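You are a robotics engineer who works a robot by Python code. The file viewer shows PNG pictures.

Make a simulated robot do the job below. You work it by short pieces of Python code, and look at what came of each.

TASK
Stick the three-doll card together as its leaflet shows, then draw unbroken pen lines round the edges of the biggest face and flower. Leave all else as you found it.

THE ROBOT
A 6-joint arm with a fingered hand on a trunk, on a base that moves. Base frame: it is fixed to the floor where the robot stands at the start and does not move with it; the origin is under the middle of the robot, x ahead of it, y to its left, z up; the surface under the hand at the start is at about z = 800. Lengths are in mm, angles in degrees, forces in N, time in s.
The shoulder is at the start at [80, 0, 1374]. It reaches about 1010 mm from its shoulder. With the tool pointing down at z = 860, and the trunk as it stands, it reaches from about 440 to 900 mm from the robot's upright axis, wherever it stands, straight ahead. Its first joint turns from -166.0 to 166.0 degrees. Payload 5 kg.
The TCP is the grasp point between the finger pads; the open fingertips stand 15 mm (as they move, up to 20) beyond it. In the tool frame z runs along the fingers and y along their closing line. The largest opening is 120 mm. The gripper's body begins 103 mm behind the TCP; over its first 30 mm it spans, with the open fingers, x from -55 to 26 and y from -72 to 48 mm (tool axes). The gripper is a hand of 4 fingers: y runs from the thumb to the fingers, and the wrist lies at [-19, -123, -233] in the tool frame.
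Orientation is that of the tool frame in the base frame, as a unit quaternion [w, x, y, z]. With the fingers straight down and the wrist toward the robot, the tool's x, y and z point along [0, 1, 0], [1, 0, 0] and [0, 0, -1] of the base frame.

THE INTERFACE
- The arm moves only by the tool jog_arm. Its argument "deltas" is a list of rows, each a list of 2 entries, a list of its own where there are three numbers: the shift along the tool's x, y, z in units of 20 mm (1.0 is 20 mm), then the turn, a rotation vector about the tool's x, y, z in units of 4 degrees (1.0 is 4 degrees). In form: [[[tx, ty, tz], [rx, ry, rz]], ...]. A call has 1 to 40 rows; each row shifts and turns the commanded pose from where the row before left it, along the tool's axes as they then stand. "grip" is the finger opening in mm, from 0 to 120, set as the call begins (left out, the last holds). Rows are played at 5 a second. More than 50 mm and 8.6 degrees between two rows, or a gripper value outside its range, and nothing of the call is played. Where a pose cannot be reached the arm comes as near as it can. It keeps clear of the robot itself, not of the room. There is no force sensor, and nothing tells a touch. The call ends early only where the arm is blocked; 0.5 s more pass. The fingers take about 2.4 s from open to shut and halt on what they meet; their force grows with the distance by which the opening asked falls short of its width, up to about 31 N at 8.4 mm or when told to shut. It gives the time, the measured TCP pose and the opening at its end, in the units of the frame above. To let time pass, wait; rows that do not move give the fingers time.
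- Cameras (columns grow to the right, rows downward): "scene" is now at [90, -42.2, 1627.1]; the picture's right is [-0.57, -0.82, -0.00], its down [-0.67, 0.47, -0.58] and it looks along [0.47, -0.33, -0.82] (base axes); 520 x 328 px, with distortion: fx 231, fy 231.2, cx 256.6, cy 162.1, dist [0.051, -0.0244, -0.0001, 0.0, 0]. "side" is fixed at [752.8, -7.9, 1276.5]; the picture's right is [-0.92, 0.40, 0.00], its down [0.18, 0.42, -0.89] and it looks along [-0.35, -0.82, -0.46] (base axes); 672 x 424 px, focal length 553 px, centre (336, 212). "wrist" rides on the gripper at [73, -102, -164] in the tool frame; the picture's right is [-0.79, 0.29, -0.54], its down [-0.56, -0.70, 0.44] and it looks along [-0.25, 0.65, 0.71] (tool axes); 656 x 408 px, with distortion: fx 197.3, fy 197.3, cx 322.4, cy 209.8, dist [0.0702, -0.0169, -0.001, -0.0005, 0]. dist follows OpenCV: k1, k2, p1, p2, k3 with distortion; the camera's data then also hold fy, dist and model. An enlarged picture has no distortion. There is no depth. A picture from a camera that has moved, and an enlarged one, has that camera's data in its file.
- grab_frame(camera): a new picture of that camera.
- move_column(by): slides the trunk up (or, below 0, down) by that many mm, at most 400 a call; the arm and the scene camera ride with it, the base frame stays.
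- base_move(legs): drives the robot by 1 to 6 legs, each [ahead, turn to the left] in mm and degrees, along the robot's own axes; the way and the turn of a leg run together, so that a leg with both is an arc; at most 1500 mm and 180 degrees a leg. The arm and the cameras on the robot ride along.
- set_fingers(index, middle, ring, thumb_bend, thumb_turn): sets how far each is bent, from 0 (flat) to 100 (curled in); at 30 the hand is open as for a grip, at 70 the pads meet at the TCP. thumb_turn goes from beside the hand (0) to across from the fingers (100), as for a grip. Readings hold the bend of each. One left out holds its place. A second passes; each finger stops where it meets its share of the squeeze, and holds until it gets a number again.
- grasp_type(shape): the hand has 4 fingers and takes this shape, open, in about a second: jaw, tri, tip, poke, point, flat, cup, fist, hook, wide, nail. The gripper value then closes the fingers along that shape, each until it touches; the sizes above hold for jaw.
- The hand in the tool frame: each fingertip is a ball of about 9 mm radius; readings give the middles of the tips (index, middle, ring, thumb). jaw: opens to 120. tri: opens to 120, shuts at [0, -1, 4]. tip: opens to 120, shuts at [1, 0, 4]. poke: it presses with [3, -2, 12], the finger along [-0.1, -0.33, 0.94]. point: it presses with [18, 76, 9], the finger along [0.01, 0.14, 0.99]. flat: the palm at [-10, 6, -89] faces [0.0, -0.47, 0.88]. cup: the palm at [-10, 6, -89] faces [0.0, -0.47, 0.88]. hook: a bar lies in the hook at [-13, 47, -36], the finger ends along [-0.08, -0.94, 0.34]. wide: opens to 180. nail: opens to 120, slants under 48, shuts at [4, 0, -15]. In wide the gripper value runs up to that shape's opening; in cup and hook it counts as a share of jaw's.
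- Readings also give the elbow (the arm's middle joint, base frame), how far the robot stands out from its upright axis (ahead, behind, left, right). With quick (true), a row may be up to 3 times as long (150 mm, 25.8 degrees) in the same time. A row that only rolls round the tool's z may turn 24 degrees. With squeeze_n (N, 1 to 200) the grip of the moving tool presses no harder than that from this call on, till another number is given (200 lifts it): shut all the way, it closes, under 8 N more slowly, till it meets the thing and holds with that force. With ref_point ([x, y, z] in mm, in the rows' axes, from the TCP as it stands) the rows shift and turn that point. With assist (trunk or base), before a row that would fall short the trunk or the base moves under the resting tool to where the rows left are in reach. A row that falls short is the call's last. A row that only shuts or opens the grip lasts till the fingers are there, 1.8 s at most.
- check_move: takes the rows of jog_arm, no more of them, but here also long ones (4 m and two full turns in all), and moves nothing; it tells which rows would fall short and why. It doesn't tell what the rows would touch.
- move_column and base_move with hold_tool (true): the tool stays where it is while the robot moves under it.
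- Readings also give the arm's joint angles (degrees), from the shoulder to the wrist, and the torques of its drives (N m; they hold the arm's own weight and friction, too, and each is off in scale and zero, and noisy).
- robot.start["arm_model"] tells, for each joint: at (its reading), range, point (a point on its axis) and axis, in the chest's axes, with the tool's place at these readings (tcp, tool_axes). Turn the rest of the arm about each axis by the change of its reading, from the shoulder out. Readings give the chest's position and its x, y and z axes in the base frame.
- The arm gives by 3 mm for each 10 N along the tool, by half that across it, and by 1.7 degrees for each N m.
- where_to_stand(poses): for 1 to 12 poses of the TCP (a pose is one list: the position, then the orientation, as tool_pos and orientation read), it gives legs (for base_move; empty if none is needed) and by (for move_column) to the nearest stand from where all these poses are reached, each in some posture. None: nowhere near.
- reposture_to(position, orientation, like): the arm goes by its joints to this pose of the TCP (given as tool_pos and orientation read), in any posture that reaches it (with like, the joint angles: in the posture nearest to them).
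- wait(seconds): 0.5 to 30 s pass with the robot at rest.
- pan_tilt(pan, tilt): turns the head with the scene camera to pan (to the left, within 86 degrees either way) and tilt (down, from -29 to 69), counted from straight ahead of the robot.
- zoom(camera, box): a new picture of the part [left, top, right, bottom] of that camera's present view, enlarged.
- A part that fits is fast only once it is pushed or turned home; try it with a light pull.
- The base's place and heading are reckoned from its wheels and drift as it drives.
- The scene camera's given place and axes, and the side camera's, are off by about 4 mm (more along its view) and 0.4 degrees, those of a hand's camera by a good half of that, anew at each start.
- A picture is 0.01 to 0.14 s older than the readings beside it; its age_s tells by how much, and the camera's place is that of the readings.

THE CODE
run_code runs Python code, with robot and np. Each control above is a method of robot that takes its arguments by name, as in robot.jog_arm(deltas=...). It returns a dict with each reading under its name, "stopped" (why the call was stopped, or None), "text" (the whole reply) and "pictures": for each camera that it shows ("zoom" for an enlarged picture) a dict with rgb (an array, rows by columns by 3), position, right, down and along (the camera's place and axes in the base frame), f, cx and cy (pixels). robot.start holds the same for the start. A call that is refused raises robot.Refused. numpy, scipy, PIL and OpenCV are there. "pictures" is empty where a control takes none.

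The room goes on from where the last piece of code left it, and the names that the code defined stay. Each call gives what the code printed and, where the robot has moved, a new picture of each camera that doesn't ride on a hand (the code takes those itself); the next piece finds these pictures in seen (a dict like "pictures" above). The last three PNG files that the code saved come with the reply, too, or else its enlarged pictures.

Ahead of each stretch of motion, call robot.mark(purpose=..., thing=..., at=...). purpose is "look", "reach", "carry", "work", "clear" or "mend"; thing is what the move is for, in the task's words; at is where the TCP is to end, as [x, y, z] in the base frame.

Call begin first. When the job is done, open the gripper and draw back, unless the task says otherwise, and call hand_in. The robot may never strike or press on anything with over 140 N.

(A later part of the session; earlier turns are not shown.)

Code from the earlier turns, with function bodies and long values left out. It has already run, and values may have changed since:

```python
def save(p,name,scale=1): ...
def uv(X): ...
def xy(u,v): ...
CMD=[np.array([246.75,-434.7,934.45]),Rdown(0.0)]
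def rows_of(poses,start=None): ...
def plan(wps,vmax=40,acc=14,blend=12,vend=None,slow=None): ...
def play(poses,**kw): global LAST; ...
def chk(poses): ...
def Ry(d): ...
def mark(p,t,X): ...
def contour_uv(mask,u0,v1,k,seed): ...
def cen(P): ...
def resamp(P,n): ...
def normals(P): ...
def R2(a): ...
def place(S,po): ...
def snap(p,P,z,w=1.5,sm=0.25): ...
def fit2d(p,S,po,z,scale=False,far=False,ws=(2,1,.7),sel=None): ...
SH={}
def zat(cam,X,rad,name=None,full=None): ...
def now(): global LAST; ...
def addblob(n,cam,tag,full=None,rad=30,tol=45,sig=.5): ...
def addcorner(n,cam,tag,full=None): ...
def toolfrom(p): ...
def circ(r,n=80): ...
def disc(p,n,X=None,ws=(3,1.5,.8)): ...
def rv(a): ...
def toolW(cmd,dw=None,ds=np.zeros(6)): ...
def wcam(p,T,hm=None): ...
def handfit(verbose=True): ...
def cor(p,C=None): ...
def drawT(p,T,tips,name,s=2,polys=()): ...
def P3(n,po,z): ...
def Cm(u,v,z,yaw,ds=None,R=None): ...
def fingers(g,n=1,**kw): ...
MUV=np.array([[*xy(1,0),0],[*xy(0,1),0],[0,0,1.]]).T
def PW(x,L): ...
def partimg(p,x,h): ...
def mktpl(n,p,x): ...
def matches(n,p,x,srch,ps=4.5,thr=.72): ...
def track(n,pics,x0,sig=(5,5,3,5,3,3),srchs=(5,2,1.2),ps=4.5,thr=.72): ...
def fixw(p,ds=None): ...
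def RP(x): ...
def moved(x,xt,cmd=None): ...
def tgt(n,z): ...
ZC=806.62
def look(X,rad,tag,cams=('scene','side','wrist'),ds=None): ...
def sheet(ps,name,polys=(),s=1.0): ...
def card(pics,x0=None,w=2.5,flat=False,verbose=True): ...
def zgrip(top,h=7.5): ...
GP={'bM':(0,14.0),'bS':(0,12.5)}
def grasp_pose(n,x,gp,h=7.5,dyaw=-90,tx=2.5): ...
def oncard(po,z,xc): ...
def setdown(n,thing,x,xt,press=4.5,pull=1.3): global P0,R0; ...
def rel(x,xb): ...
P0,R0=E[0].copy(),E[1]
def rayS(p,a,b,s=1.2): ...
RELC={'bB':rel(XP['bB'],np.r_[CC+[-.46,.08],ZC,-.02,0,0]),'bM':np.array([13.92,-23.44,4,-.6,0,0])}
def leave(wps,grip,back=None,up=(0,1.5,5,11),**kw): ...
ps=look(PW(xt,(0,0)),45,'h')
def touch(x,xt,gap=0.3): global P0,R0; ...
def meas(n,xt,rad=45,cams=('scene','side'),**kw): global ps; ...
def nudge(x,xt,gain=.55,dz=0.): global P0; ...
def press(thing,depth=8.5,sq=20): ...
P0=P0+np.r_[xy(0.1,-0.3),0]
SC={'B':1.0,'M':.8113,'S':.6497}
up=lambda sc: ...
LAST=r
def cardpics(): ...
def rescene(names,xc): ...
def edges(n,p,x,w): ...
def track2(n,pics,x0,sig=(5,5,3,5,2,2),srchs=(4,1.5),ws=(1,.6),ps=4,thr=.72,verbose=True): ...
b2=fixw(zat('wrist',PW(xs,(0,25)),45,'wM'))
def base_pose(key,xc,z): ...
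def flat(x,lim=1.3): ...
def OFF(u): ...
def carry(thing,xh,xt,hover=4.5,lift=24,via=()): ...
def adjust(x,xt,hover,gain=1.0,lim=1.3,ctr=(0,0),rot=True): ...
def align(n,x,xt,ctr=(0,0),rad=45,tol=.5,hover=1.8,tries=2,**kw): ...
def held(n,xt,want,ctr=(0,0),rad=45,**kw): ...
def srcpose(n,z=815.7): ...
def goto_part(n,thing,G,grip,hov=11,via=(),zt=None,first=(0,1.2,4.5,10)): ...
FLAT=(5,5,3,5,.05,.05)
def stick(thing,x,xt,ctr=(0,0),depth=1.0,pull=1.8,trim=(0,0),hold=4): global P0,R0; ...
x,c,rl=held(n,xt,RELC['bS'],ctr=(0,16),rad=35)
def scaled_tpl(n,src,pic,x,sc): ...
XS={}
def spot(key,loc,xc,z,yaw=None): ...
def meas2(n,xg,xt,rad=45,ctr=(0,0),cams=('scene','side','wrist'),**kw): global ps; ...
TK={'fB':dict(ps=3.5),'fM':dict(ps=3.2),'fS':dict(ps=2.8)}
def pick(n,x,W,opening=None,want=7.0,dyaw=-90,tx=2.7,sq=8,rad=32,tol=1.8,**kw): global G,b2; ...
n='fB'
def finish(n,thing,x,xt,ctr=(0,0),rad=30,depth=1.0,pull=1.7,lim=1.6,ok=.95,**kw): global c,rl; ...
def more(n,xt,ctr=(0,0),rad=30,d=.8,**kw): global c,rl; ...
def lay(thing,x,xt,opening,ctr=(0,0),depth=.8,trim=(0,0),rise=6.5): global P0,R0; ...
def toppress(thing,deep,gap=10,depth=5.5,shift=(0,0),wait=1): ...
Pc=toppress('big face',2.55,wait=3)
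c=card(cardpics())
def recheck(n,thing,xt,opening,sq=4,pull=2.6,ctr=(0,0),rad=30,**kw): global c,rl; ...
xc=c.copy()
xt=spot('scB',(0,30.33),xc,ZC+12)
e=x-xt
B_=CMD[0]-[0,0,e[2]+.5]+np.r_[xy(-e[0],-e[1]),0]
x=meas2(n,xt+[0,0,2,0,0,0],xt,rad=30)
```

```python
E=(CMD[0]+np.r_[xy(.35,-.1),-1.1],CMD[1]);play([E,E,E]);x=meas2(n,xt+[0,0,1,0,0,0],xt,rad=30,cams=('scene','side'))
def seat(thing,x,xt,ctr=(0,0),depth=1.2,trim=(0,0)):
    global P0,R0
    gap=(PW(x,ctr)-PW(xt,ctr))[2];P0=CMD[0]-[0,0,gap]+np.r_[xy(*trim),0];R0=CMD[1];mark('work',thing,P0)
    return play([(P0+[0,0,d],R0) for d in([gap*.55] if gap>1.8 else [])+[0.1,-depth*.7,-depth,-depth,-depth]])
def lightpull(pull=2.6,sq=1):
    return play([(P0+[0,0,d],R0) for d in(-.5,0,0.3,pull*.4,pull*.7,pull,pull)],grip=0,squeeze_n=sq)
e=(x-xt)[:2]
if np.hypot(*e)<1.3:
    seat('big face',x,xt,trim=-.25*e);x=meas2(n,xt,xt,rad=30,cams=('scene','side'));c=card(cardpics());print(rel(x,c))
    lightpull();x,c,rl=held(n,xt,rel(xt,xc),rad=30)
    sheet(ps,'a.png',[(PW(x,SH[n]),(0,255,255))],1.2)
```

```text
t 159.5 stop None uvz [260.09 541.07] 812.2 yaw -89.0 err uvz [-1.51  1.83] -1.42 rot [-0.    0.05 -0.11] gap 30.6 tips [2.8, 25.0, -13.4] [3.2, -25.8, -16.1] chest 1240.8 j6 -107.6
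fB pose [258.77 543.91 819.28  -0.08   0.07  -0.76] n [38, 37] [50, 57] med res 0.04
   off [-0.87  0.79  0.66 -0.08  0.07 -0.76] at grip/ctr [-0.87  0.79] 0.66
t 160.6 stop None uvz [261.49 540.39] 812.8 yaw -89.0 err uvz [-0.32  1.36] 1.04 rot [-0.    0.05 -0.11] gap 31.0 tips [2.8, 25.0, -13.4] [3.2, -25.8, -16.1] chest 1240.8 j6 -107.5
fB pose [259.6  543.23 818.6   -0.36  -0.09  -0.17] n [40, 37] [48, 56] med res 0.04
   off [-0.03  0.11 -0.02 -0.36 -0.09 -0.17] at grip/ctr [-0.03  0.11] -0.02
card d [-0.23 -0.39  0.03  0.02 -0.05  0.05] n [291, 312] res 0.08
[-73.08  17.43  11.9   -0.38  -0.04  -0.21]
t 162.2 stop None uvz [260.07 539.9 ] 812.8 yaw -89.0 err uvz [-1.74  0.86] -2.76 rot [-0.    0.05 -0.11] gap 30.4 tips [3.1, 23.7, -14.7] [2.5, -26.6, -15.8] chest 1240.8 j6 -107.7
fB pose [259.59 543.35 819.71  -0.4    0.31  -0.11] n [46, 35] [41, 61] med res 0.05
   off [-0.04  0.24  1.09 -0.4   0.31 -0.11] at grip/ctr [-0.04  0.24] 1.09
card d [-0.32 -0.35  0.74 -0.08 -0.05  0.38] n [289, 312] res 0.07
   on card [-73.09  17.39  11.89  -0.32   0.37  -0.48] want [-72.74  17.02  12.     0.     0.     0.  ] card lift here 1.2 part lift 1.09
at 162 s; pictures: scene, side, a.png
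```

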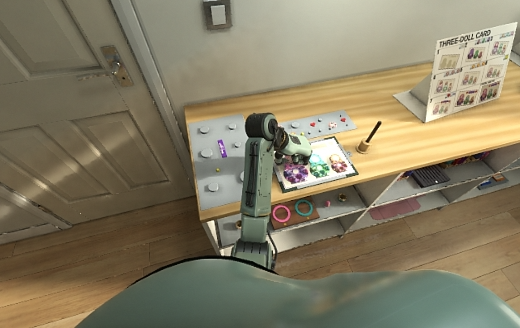

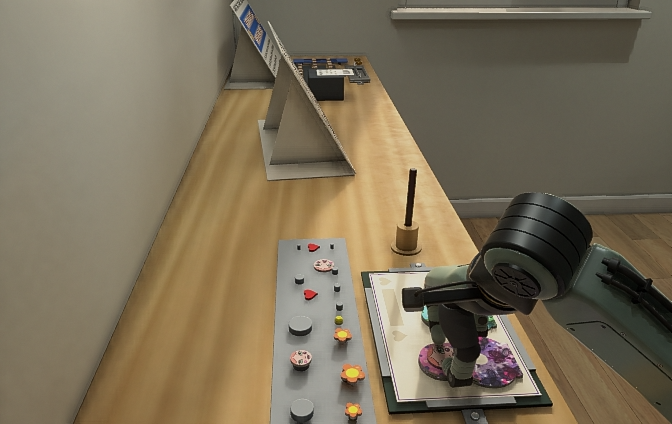

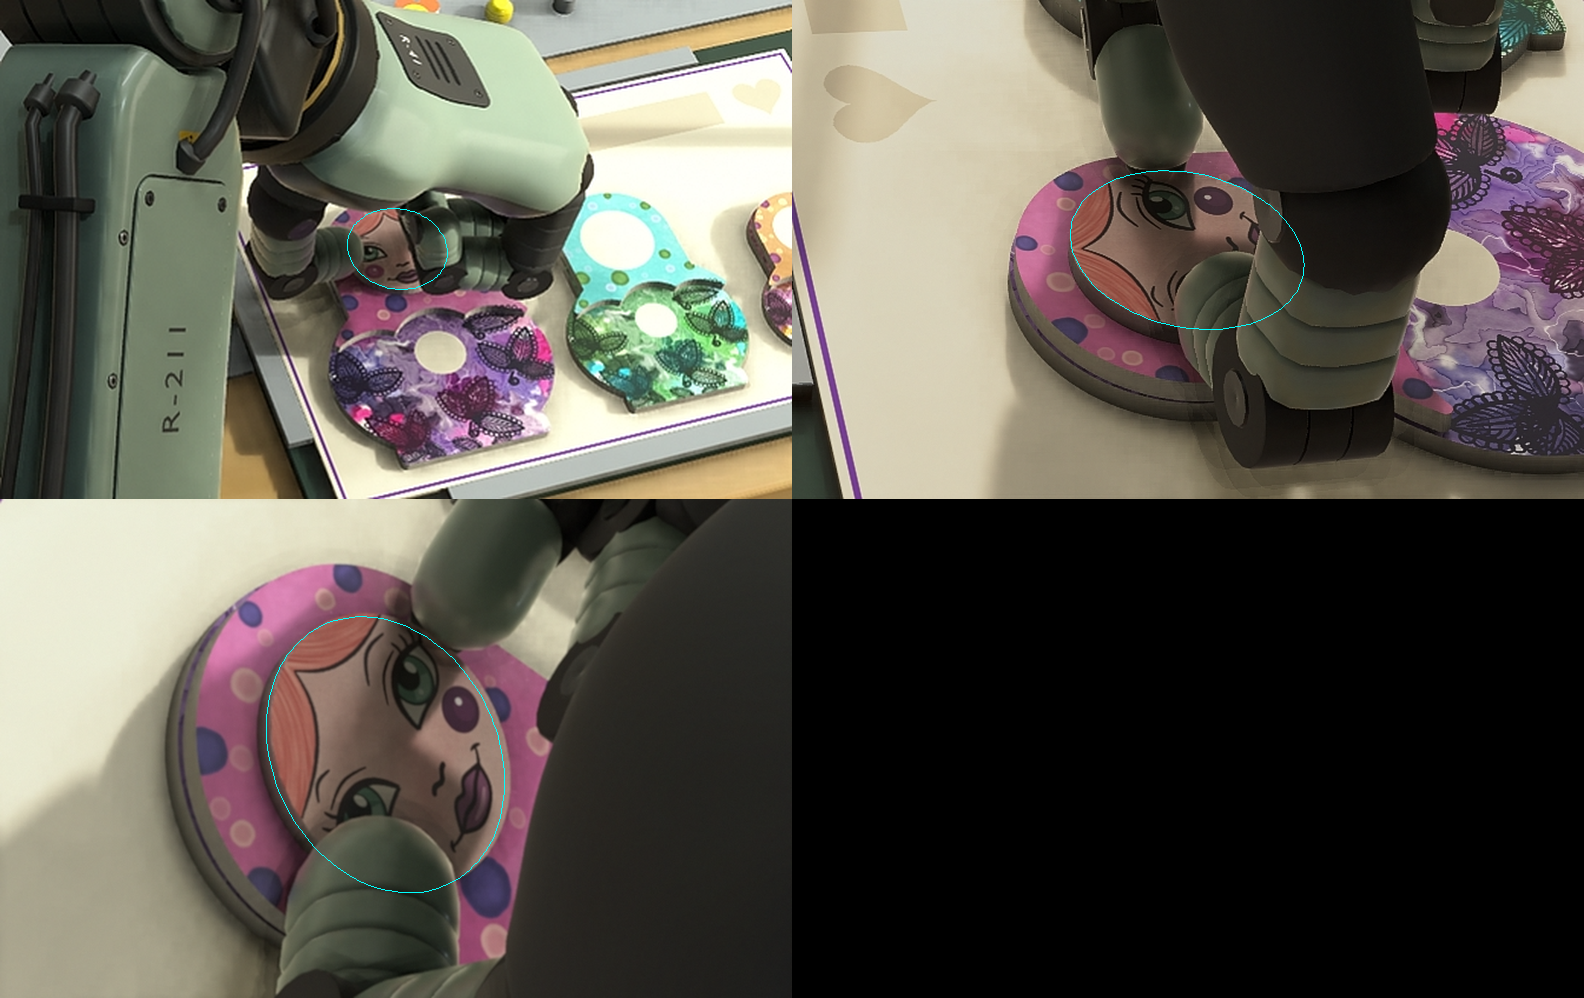

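```python
RELC['fB']=np.array([rl[0],rl[1],12,rl[3],0,0])
def setback(thing):
    mark('clear',thing,P0+[0,0,20]);return play([(P0+[0,0,d],R0) for d in(1.3,.4,.2)])
def leave(wps,grip,up=(0,1.5,5,11),**kw):
    R=CMD[1];P=CMD[0].copy()
    pl=[(P+[0,0,d],R) for d in up];sv=list(CMD);CMD[:]=pl[-1];pl2=plan(wps,**kw);CMD[:]=sv
    pl2.append(pl2[-1])
    c=robot.check_move(deltas=rows_of(pl+pl2))
    if 'every row is in reach' not in c['text']:print(c['text']);raise RuntimeError('reach')
    return play(pl+pl2,grip=grip,squeeze_n=8)
n='fM';xs=XS[n];G=grasp_pose(n,xs,GP[n],h=8,tx=3)
setback('big face')
r=goto_part(n,'middle face',G,39,hov=13,zt=828,first=(0,0,1.5,5,10))
xc=card(cardpics())
b=fixw(zat('wrist',PW(xs,(0,0)),32,'wM'));x=track2(n,[b],xs,sig=FLAT,ps=3.2);print(x-xs)
sheet([b,zat('side',PW(xs,(0,0)),40),zat('scene',PW(xs,(0,0)),40)],'a.png',[(PW(x,SH[n]),(255,0,0))],1.2)
```

```text
t 162.9 stop None uvz [261.08 540.04] 812.5 yaw -89.0 err uvz [-0.73  1.  ] -0.66 rot [-0.    0.05 -0.11] gap 30.7 tips [3.1, 23.7, -14.7] [2.5, -26.6, -15.8] chest 1240.8 j6 -107.5
t 168.1 stop None uvz [495.05 674.63] 810.9 yaw -8.69 err uvz [-1.19  0.46] -3.74 rot [0.01 0.15 0.23] gap 38.2 tips [3.4, 28.6, -13.6] [2.8, -29.9, -16.1] chest 1240.8 j6 -66.6
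card d [-0.37 -0.27 -0.03 -0.14 -0.04  0.03] n [345, 239] res 0.06
fM pose [493.13 674.57 807.09  80.82  -0.    -0.  ] n [76] [86] med res 0.01
[ 0.8  -0.64  0.46 -0.13 -0.   -0.  ]
at 168 s; pictures: scene, side, a.png
```

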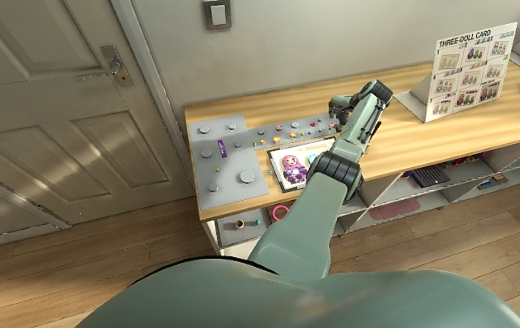

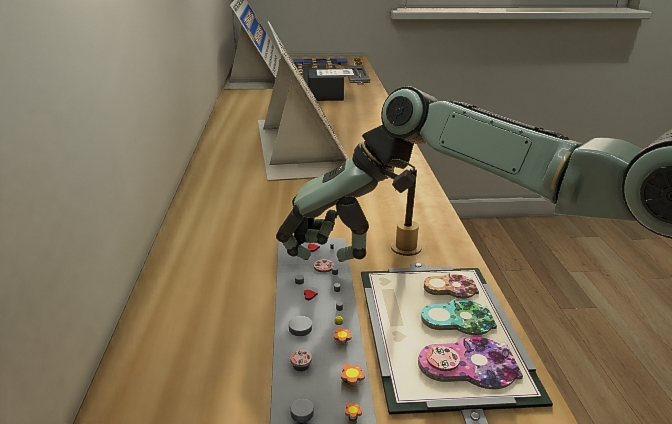

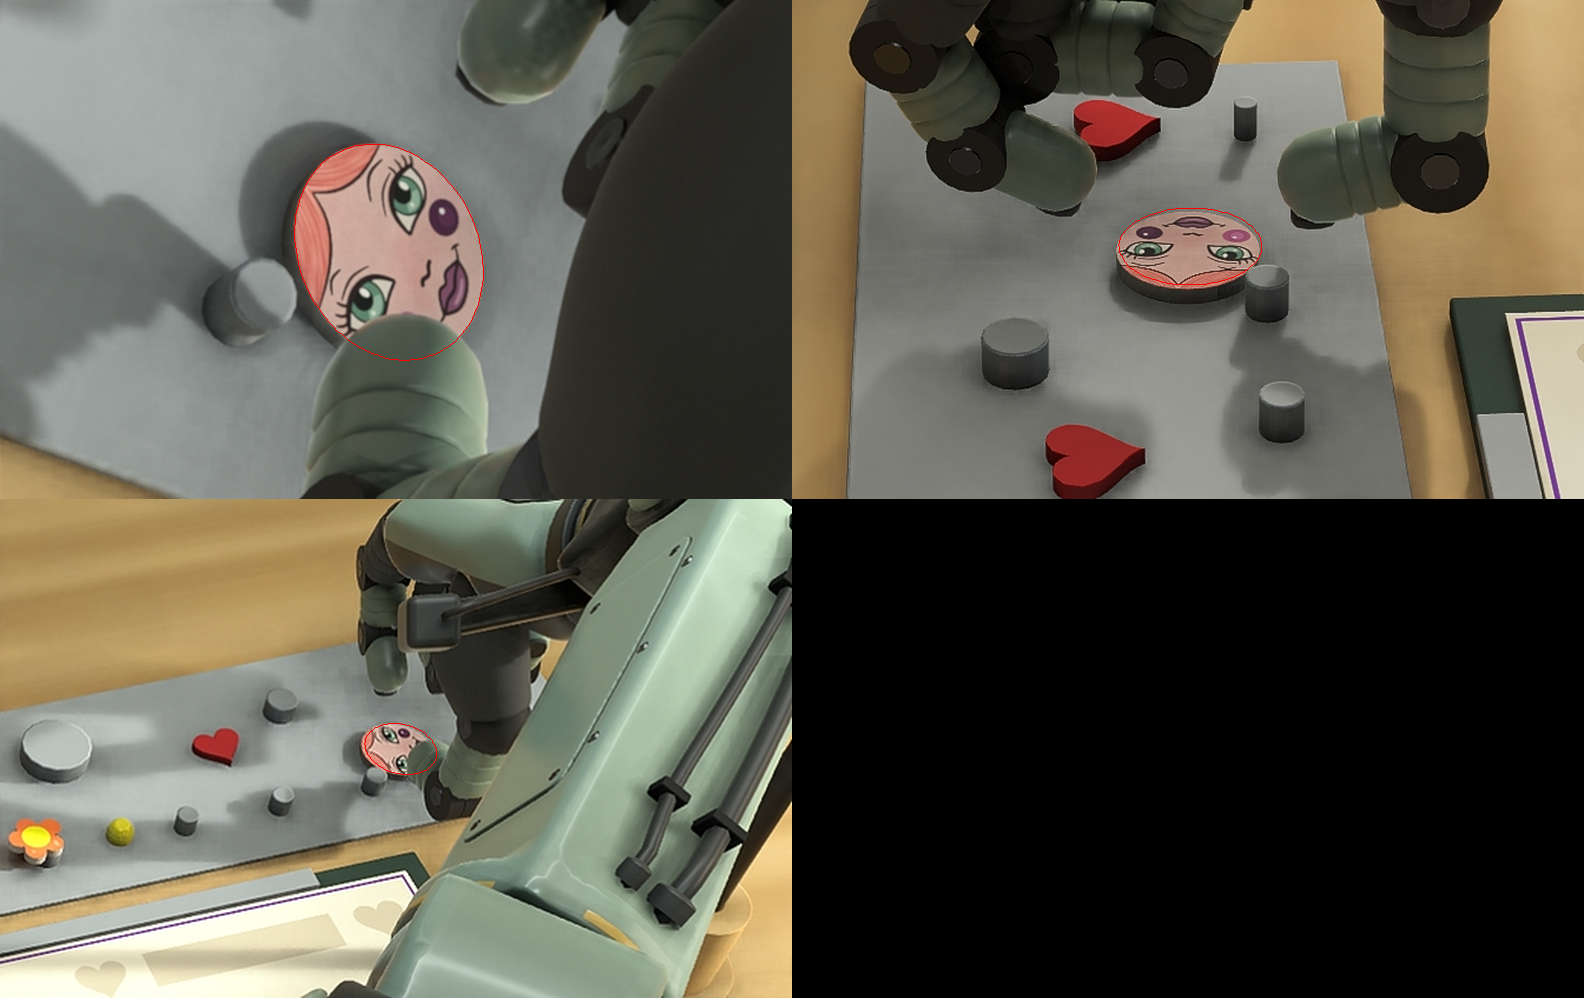

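```python
xh=pick(n,x,31.8,want=6.9,sq=6,tol=2)
xt=spot('scM',(0,30.33*SC['M']),xc,ZC+12)
r=carry('middle face',xh,xt,hover=4.5,lift=28)
x=meas2(n,xt+[0,0,4.5,0,0,0],xt,rad=30)
sheet(ps+[b2],'a.png',[(PW(x,SH[n]),(0,255,255))],1.2)
```

```text
t 169.5 stop None uvz [495.76 675.62] 799.3 yaw -8.85 err uvz [-0.98  2.05] -2.9 rot [-0.13 -0.06  0.2 ] gap 38.2 tips [3.4, 28.6, -13.6] [2.8, -29.9, -16.1] chest 1240.8 j6 -64.2
fM pose [493.33 673.32 807.71  80.73  -0.    -0.  ] n [83] [90] med res 0.01
part in tool [ 2.3  -1.2  -7.52]
t 171.0 stop None uvz [495.74 676.57] 799.4 yaw -8.85 err uvz [-0.99  3.  ] -2.8 rot [-0.13 -0.06  0.2 ] gap 22.2 tips [4.4, 19.8, -13.8] [3.6, -23.6, -15.6] chest 1240.8 j6 -64.4
fM pose [492.4  672.6  807.14  78.64   0.31   0.08] n [67] [79] med res 0.02
held in tool [ 3.1  -2.06 -6.95]
Traceback (most recent call last):
  File "code86", line 2, in <module>
    xh=pick(n,x,31.8,want=6.9,sq=6,tol=2)
  File "code77", line 14, in pick
    if abs(r['finger_gap']-(W-7.2))>tol:save(b2,'a.png',2);raise RuntimeError('odd gap')
                                                           ^^^^^^^^^^^^^^^^^^^^^^^^^^^^^
RuntimeError: odd gap
at 171 s; pictures: scene, side, a.png
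```

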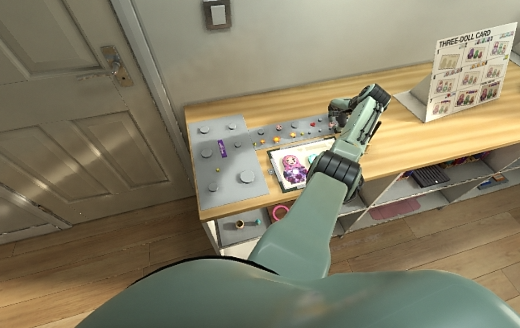

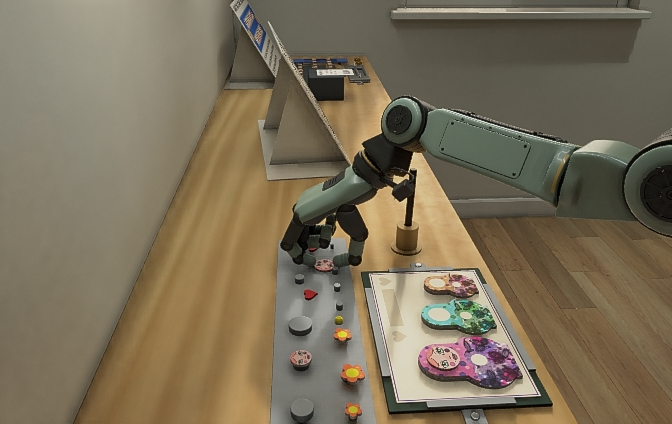

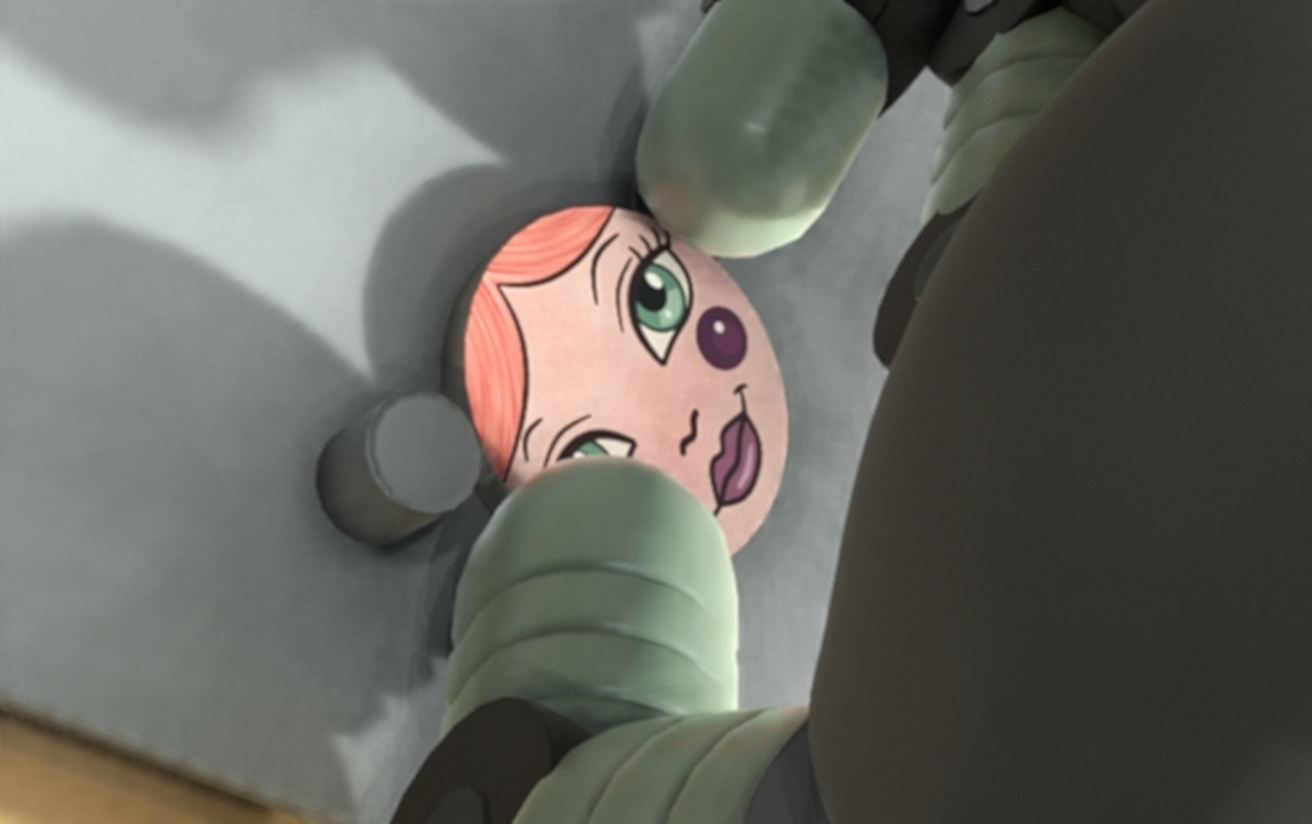

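```python
xh=track2(n,[b2],[492.4,672.6,807.1,78.6,0,0],ps=3.2,sig=(5,5,3,8,1.5,1.5))
save(zat('side',PW(xs,(0,0)),25),'b.png',2)
xt=spot('scM',(0,30.33*SC['M']),xc,ZC+12)
r=carry('middle face',xh,xt,hover=4.5,lift=28)
x=meas2(n,xt+[0,0,4.5,0,0,0],xt,rad=30)
sheet(ps,'a.png',[(PW(x,SH[n]),(0,255,255))],1.2)
```

```text
fM pose [492.4  672.6  807.13  78.63   0.31   0.06] n [67] [79] med res 0.02
t 175.1 stop None uvz [348.4 525.8] 815.8 yaw -87.61 err uvz [-0.73  2.74] -1.33 rot [ 0.21 -0.1   0.22] gap 21.8 tips [4.4, 19.8, -13.8] [2.5, -24.0, -17.0] chest 1240.8 j6 -101.4
fM pose [346.57 527.31 822.11   1.08  -0.08  -1.58] n [55, 23] [48, 56] med res 0.06
   off [-0.24  0.32  3.49  1.22 -0.08 -1.58] at grip/ctr [-0.24  0.32] 3.49
at 175 s; pictures: scene, side, b.png, a.png
```

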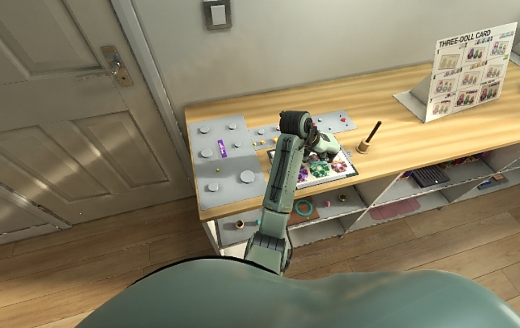

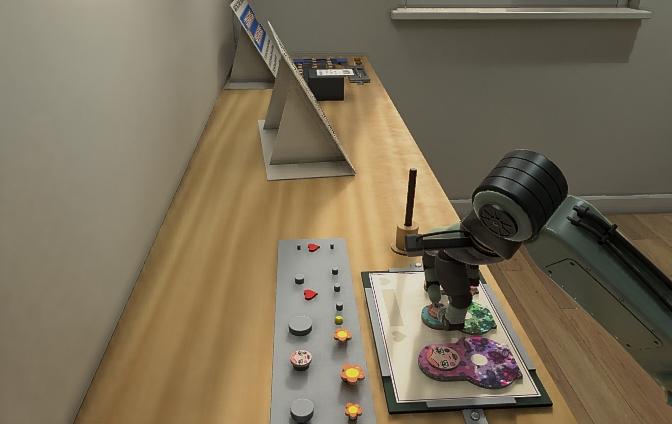

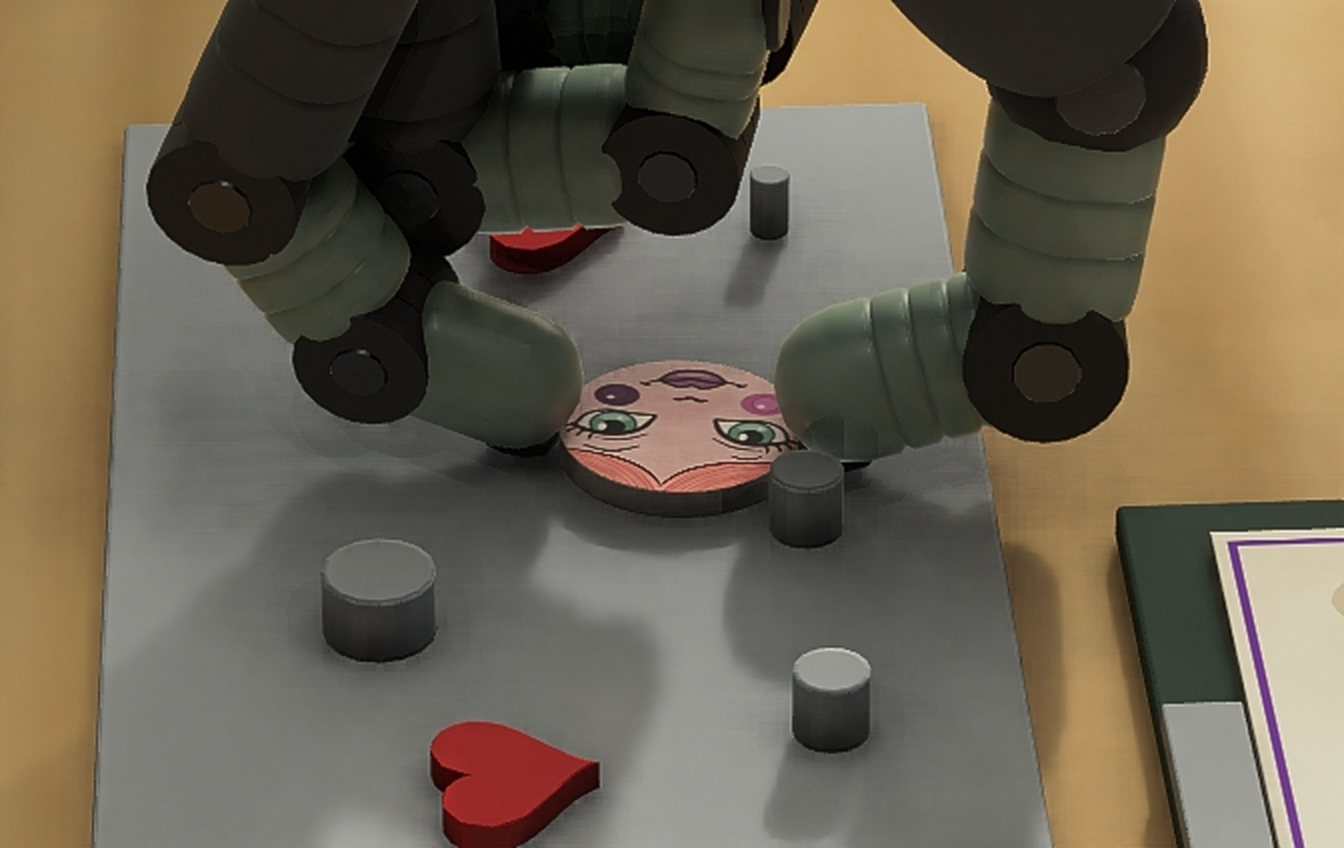

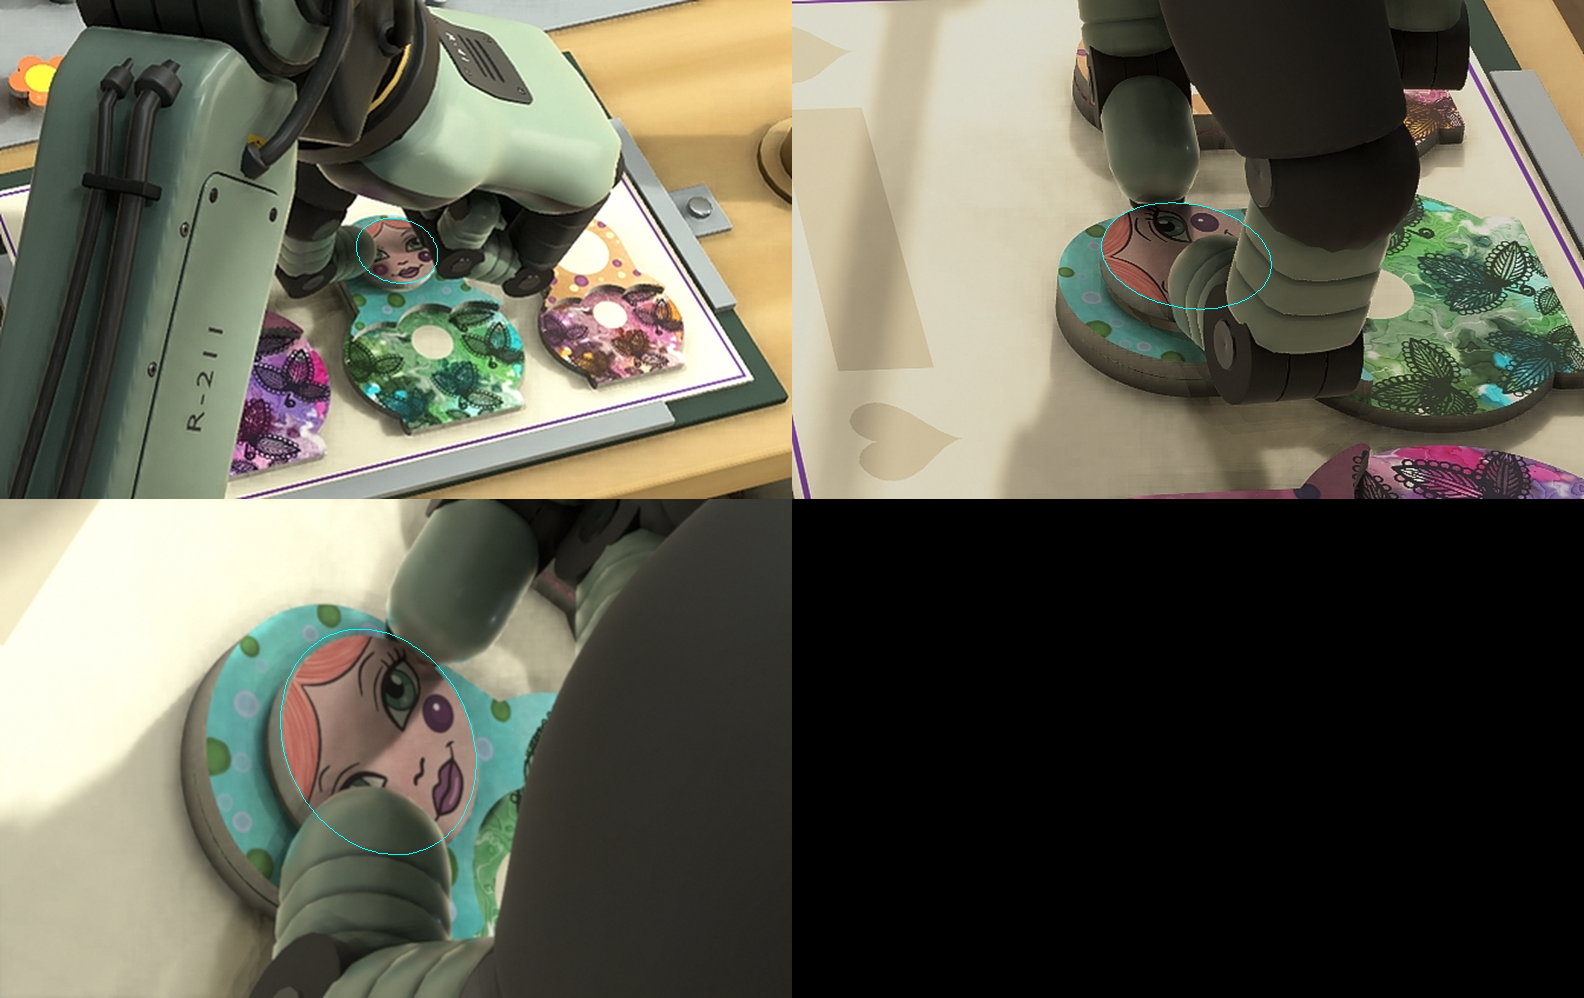

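```python
def finish(n,thing,x,xt,ctr=(0,0),rad=30,depth=1.2,pull=2.6,lim=2.5,ok=1.25,aim=(0,.25),**kw):
    global rl,c
    xa=xt+np.r_[aim,0,0,0,0]
    if max(abs(x[4]),abs(x[5]))>lim or abs(x[3]-xt[3])>2.5:
        adjust(x,xa,2.0,gain=.85,ctr=ctr,lim=lim*.7);x=meas2(n,xt+[0,0,2.0,0,0,0],xt,ctr=ctr,rad=rad,**kw)
    for i in range(3):
        e=uv(PW(x,ctr))-uv(PW(xa,ctr));gap=(PW(x,ctr)-PW(xt,ctr))[2]
        if gap<2.2 and np.hypot(*e)<(.8 if i<2 else ok):break
        if i==2:print('NOT SET YET');sheet(ps,'a.png',[(PW(x,SH[n]),(0,255,255))],1.2);return x
        hv=1.3 if np.hypot(*e)<1.5 else 1.7
        adjust(x,xa,hv,gain=.75,ctr=ctr,rot=False)
        y=x.copy();y[:3]+=MUV.T@(PW(xt,ctr)-PW(x,ctr))+[0,0,hv];x=meas2(n,y,xt,ctr=ctr,rad=rad,cams=('scene','side'),**kw)
    seat(thing,x,xt,ctr=ctr,depth=depth,trim=-.25*e)
    lightpull(pull);x,c,rl=held(n,xt,rel(xt,xc),ctr=ctr,rad=rad,**kw)
    sheet(ps,'a.png',[(PW(x,SH[n]),(0,255,255))],1.2);return x
x=finish(n,'middle face',x,xt)
```

```text
t 176.1 stop None uvz [348.32 524.82] 813.9 yaw -87.61 err uvz [-1.   1.8] -1.04 rot [ 0.21 -0.1   0.22] gap 21.8 tips [4.4, 19.8, -13.8] [2.5, -24.0, -17.0] chest 1240.8 j6 -101.1
fM pose [346.39 527.04 819.99   1.23  -0.07  -1.95] n [56, 26] [50, 54] med res 0.08
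   off [-0.43  0.05  1.37  1.37 -0.07 -1.95] at grip/ctr [-0.43  0.05] 1.37
t 177.3 stop None uvz [350.69 524.38] 812.1 yaw -87.61 err uvz [1.27 1.31] -0.27 rot [ 0.21 -0.1   0.22] gap 22.2 tips [4.4, 19.8, -13.8] [2.5, -24.0, -17.0] chest 1240.8 j6 -100.9
t 178.8 stop None uvz [348.6  524.92] 814.1 yaw -87.61 err uvz [-0.82  1.85] -2.07 rot [ 0.21 -0.1   0.22] gap 23.2 tips [4.4, 19.8, -13.8] [3.0, -24.6, -17.1] chest 1240.8 j6 -101.2
fM pose [346.22 527.47 819.96   1.35   0.26  -1.53] n [57, 21] [55, 56] med res 0.08
   off [-0.59  0.47  1.34  1.5   0.26 -1.53] at grip/ctr [-0.59  0.47] 1.34
card d [-0.76 -0.    1.44  0.    0.03 -0.53] n [344, 183] res 0.06
   on card [14.19  1.28 11.77  1.35  0.22 -0.99] want [14.27  1.09 12.03  0.    0.04 -0.03] card lift here 1.57 part lift 1.34
at 179 s; pictures: scene, side, a.png
```

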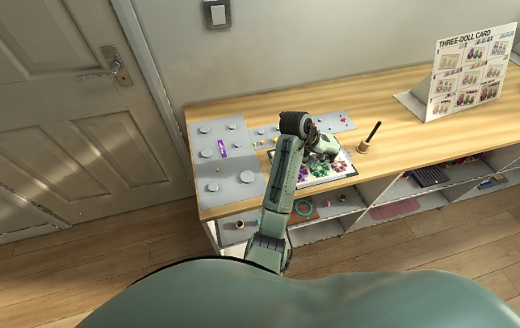

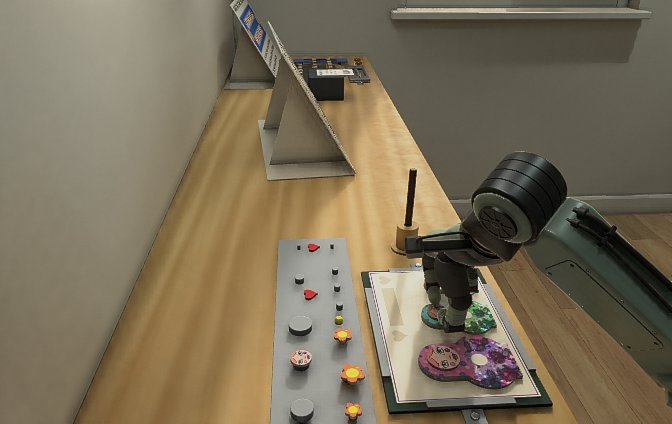

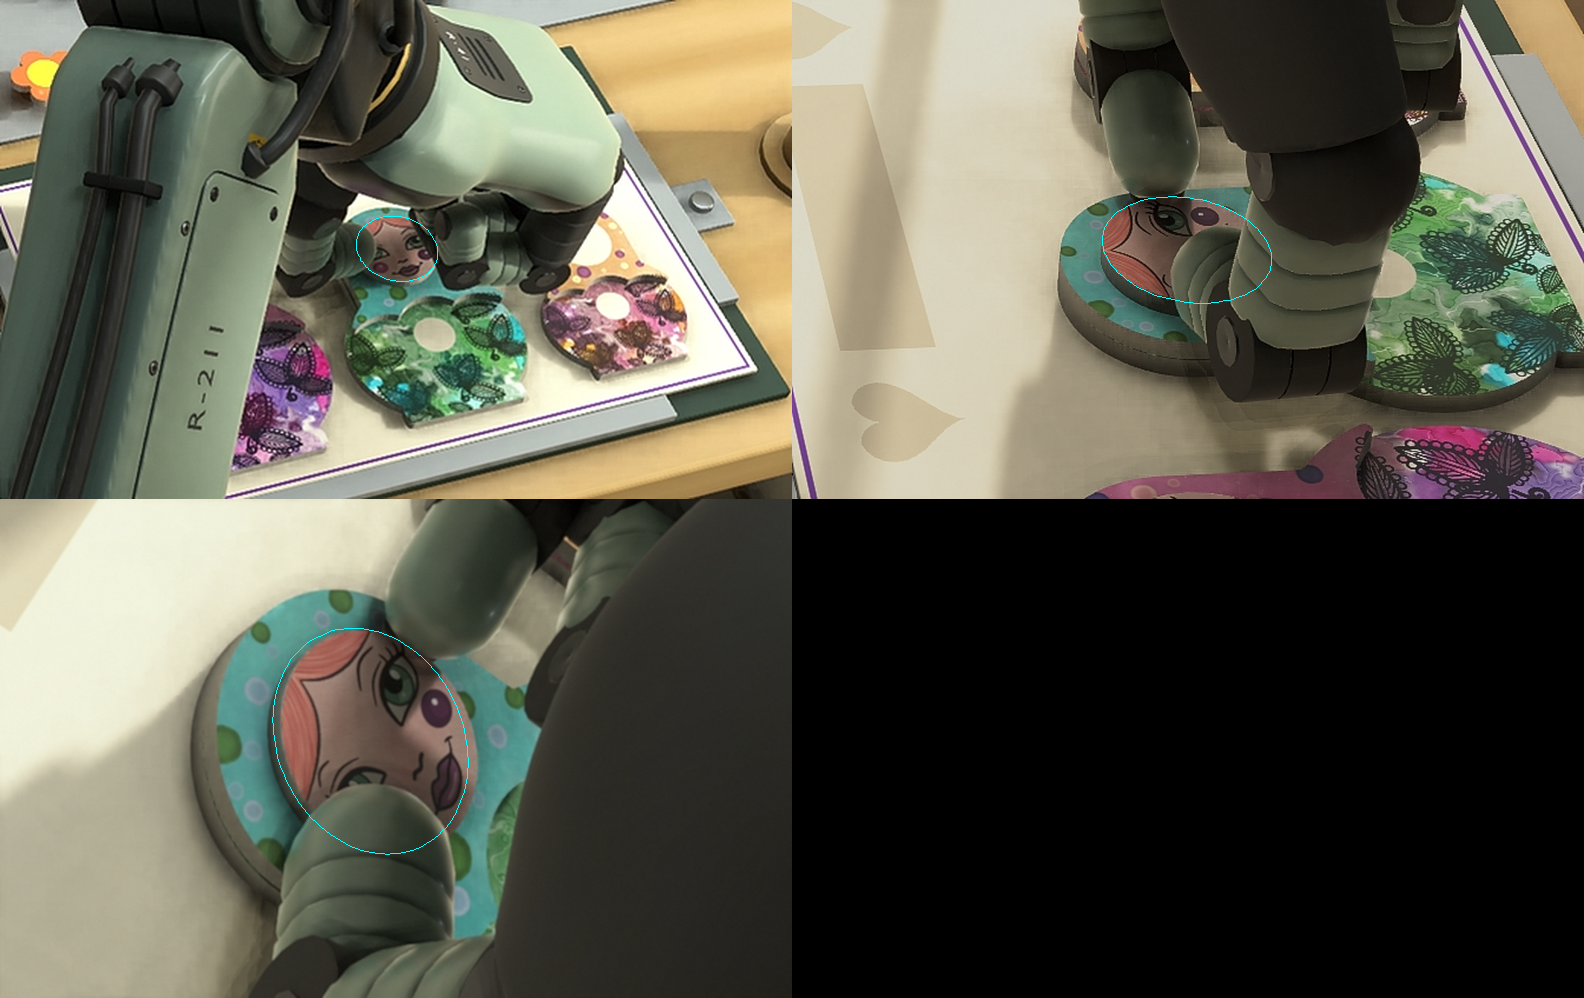

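```python
RELC['fM']=np.array([rl[0],rl[1],12,rl[3],0,0])
def pick(n,x,W,opening=None,want=7.0,dyaw=-90,tx=2.9,sq=8,rad=32,tol=2.0,**kw):
    global G,b2
    kw={**TK.get(n,{}),**kw}
    x=x.copy();G=grasp_pose(n,x,GP[n],h=15-want,dyaw=dyaw,tx=tx)
    play(plan([(G[0]+[0,0,5],G[1]),G],vmax=5,acc=3,blend=2),**({} if opening is None else {'grip':opening}))
    for i in range(2):
        b2=fixw(zat('wrist',PW(x,GP[n]),rad,'wM'));x=track2(n,[b2],x,sig=FLAT,**kw);T=toolW(CMD);t=T[1].T@(PW(x,GP[n])-T[0]);print('part in tool',t)
        if -t[2]>want-.5 and abs(t[0]-tx)<1.6 or i==1:break
        G=grasp_pose(n,x,GP[n],h=15-want,dyaw=dyaw,tx=tx);play([G,G,G])
    r=fingers(0,squeeze_n=sq)
    b2=fixw(zat('wrist',PW(x,GP[n]),rad,'wM'));xh=track2(n,[b2],x,sig=(5,5,3,8,1.5,1.5),**kw);print('held in tool',T[1].T@(PW(xh,GP[n])-T[0]))
    if abs(r['finger_gap']-(W-9))>tol:save(b2,'a.png',2);globals()['xh']=xh;raise RuntimeError('odd gap')
    return xh
n='fS';xs=XS[n];G=grasp_pose(n,xs,GP[n],h=8,tx=3)
setback('middle face')
r=goto_part(n,'small face',G,33,hov=11,zt=828,first=(0,0,1.5,5,10))
xc=card(cardpics())
b=fixw(zat('wrist',PW(xs,(0,0)),30,'wM'));x=track2(n,[b],xs,sig=FLAT,ps=2.8);print(x-xs)
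assert np.abs(x-xs)[:3].max()<4
xh=pick(n,x,25.4,want=6.9,sq=6)
xt=spot('scS',(0,30.33*SC['S']),xc,ZC+12);xt[:2]=xt[:2]*.7+.3*spot('bS',(0,30.33*SC['S']),xc,0)[:2];xt[3]-=.7
r=carry('small face',xh,xt,hover=4.5,lift=20)
x=meas2(n,xt+[0,0,4.5,0,0,0],xt,rad=28)
sheet(ps+[b2],'a.png',[(PW(x,SH[n]),(0,255,255))],1.2)
```

```text
t 179.9 stop None uvz [348.23 524.47] 810.8 yaw -87.61 err uvz [-1.19  1.4 ] -2.97 rot [ 0.09 -0.08  0.22] gap 18.3 tips [4.1, 16.1, -14.3] [2.5, -20.3, -17.8] chest 1240.8 j6 -101.0
t 183.6 stop None uvz [271.92 714.21] 818.5 yaw -89.7 err uvz [-1.77  4.14] -2.61 rot [ 0.09 -0.08  0.08] gap 33.4 tips [3.3, 26.5, -14.9] [3.5, -26.4, -15.5] chest 1240.8 j6 -96.5
card d [-0.78 -0.09  0.09  0.01 -0.13  0.08] n [176, 402] res 0.06
fS pose [275.04 712.67 816.01   0.03  -0.    -0.  ] n [52] [87] med res 0.03
[ 2.18 -1.47  0.17 -0.06 -0.   -0.  ]
t 184.6 stop None uvz [274.53 710.99] 808.6 yaw -89.7 err uvz [-1.34  2.29] -1.78 rot [ 0.09 -0.08  0.14] gap 33.4 tips [3.3, 26.5, -14.9] [3.5, -26.4, -15.5] chest 1240.8 j6 -95.4
fS pose [273.93 713.68 815.19   0.08  -0.    -0.  ] n [60] [89] med res 0.03
part in tool [ 3.91 -1.11 -6.08]
t 185.3 stop None uvz [274.38 710.83] 807.2 yaw -89.7 err uvz [-0.39  1.12] -2.36 rot [ 0.09 -0.08  0.1 ] gap 33.4 tips [3.3, 26.5, -14.9] [3.5, -26.4, -15.5] chest 1240.8 j6 -95.3
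fS pose [273.57 714.48 815.84   0.05  -0.01  -0.  ] n [63] [95] med res 0.03
part in tool [ 3.7  -0.36 -7.55]
t 186.8 stop None uvz [274.44 710.65] 807.6 yaw -89.7 err uvz [-0.32  0.93] -1.96 rot [ 0.09 -0.08  0.1 ] gap 17.2 tips [4.6, 17.6, -14.2] [3.8, -21.0, -15.6] chest 1240.8 j6 -95.3
fS pose [271.89 715.09 815.07  -0.13  -0.67   0.13] n [39] [67] med res 0.03
held in tool [ 4.31 -2.04 -6.78]
t 189.9 stop None uvz [421.7  509.51] 816.8 yaw -89.93 err uvz [-0.21  1.66] -0.73 rot [0.13 0.15 0.43] gap 16.9 tips [5.0, 16.1, -13.7] [3.8, -21.0, -15.6] chest 1240.8 j6 -97.1
fS pose [418.28 513.71 824.56  -0.84  -0.81  -0.24] n [38, 18] [63, 47] med res 0.08
   off [-1.68  0.78  5.94 -0.15 -0.81 -0.24] at grip/ctr [-1.68  0.78] 5.94
at 190 s; pictures: scene, side, a.png
```

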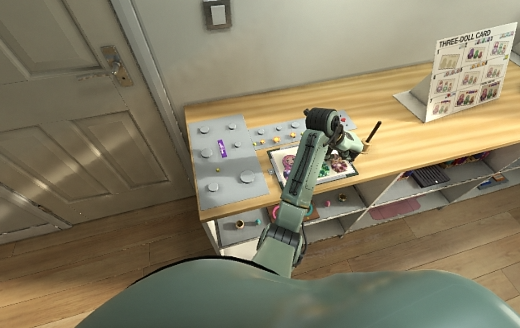

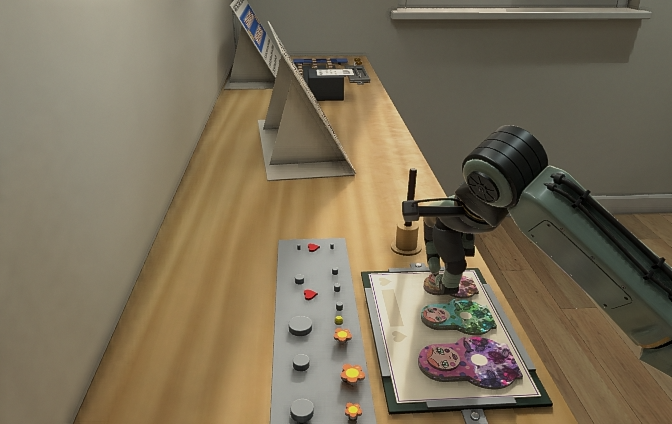

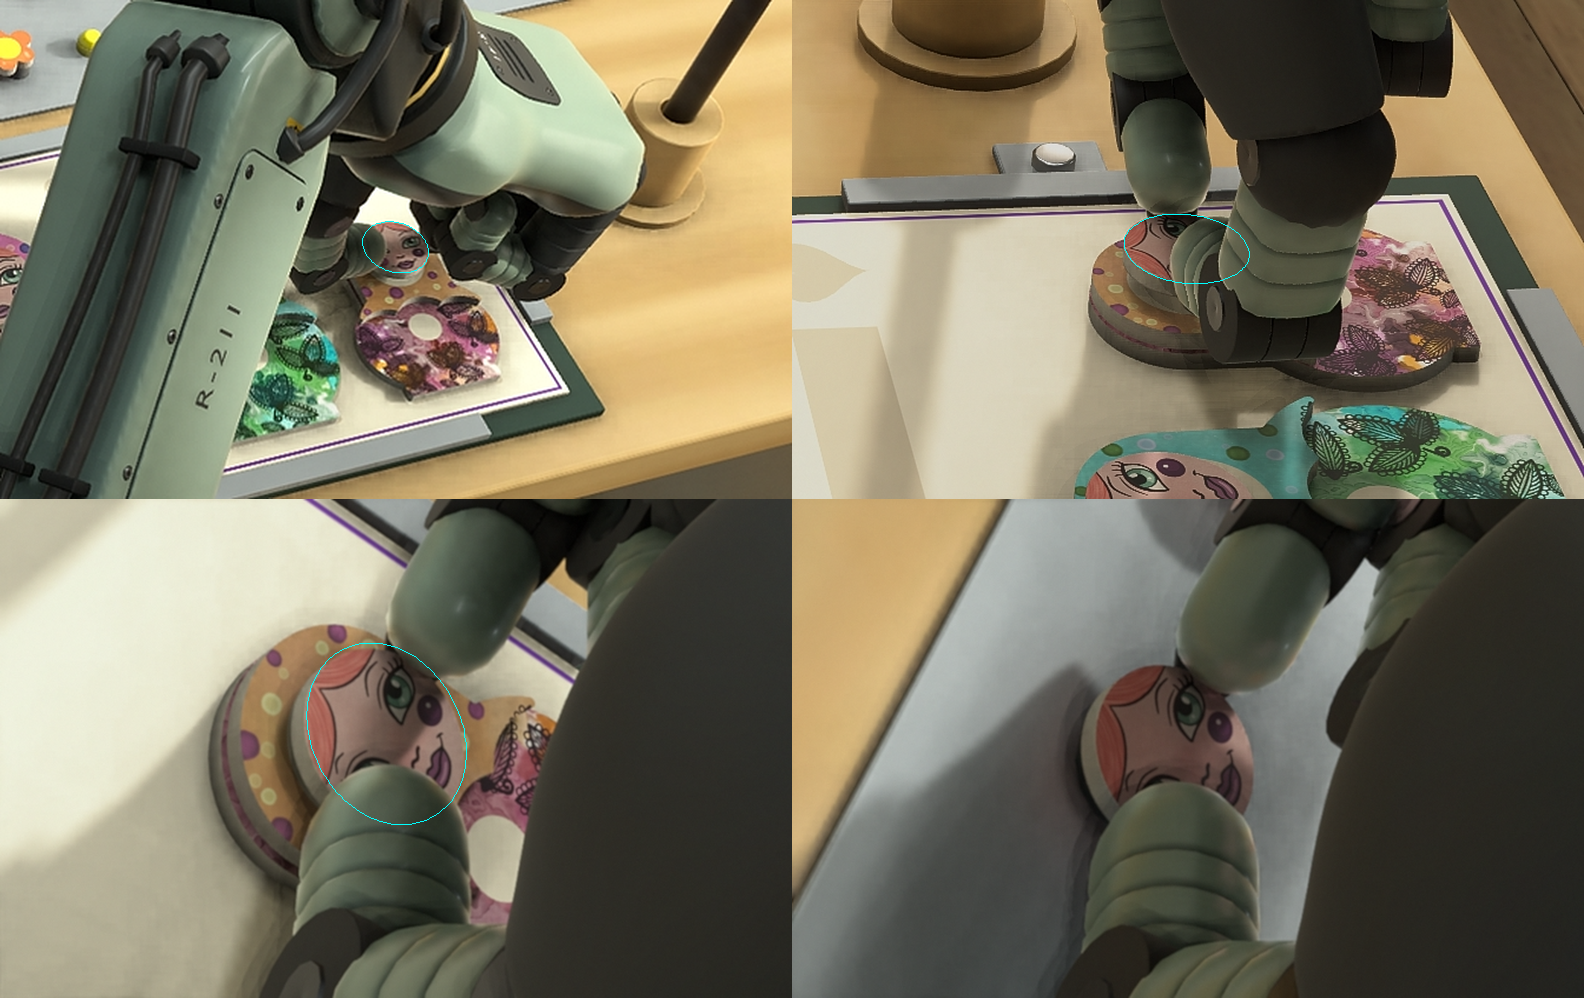

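```python
import inspect
x=finish(n,'small face',x,xt,rad=28,pull=2.2)
```

```text
t 190.8 stop None uvz [423.06 509.25] 811.0 yaw -89.93 err uvz [-0.12  1.78] -2.3 rot [0.13 0.15 0.43] gap 16.9 tips [5.0, 16.1, -13.7] [3.8, -21.0, -15.6] chest 1240.8 j6 -96.2
fS pose [419.63 513.91 818.87  -0.6   -0.25  -0.45] n [33, 18] [62, 45] med res 0.07
   off [-0.33  0.98  0.25  0.09 -0.25 -0.45] at grip/ctr [-0.33  0.98] 0.25
t 191.7 stop None uvz [422.94 508.68] 813.2 yaw -89.93 err uvz [-0.48  1.76] -1.15 rot [0.13 0.15 0.43] gap 16.9 tips [5.0, 16.1, -13.7] [3.8, -21.0, -15.6] chest 1240.8 j6 -96.4
fS pose [419.78 513.46 819.75  -0.64  -0.01  -0.72] n [33, 18] [53, 44] med res 0.07
   off [-0.18  0.53  1.13  0.05 -0.01 -0.72] at grip/ctr [-0.18  0.53] 1.13
t 192.8 stop None uvz [422.55 509.49] 811.2 yaw -89.93 err uvz [-0.92  2.65] -0.82 rot [0.02 0.17 0.43] gap 17.0 tips [5.4, 17.3, -13.8] [3.8, -21.0, -15.6] chest 1240.9 j6 -96.2
t 194.3 stop None uvz [422.77 507.98] 813.0 yaw -89.93 err uvz [-0.71  1.13] -2.42 rot [0.13 0.15 0.43] gap 18.1 tips [5.2, 16.2, -14.5] [3.1, -22.5, -16.8] chest 1240.8 j6 -96.7
fS pose [418.68 512.41 821.66   0.98  -0.34  -1.3 ] n [39, 18] [45, 38] med res 0.08
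   off [-1.27 -0.52  3.04  1.66 -0.34 -1.3 ] at grip/ctr [-1.27 -0.52] 3.04
card d [-0.53 -0.33  0.03 -0.06 -0.01 -0.01] n [344, 220] res 0.05
   on card [ 86.33 -13.37  15.01   1.04  -0.34  -1.29] want [ 87.82 -13.22  12.01  -0.7    0.13  -0.08] card lift here 0.04 part lift 3.04
at 194 s; pictures: scene, side, a.png
```

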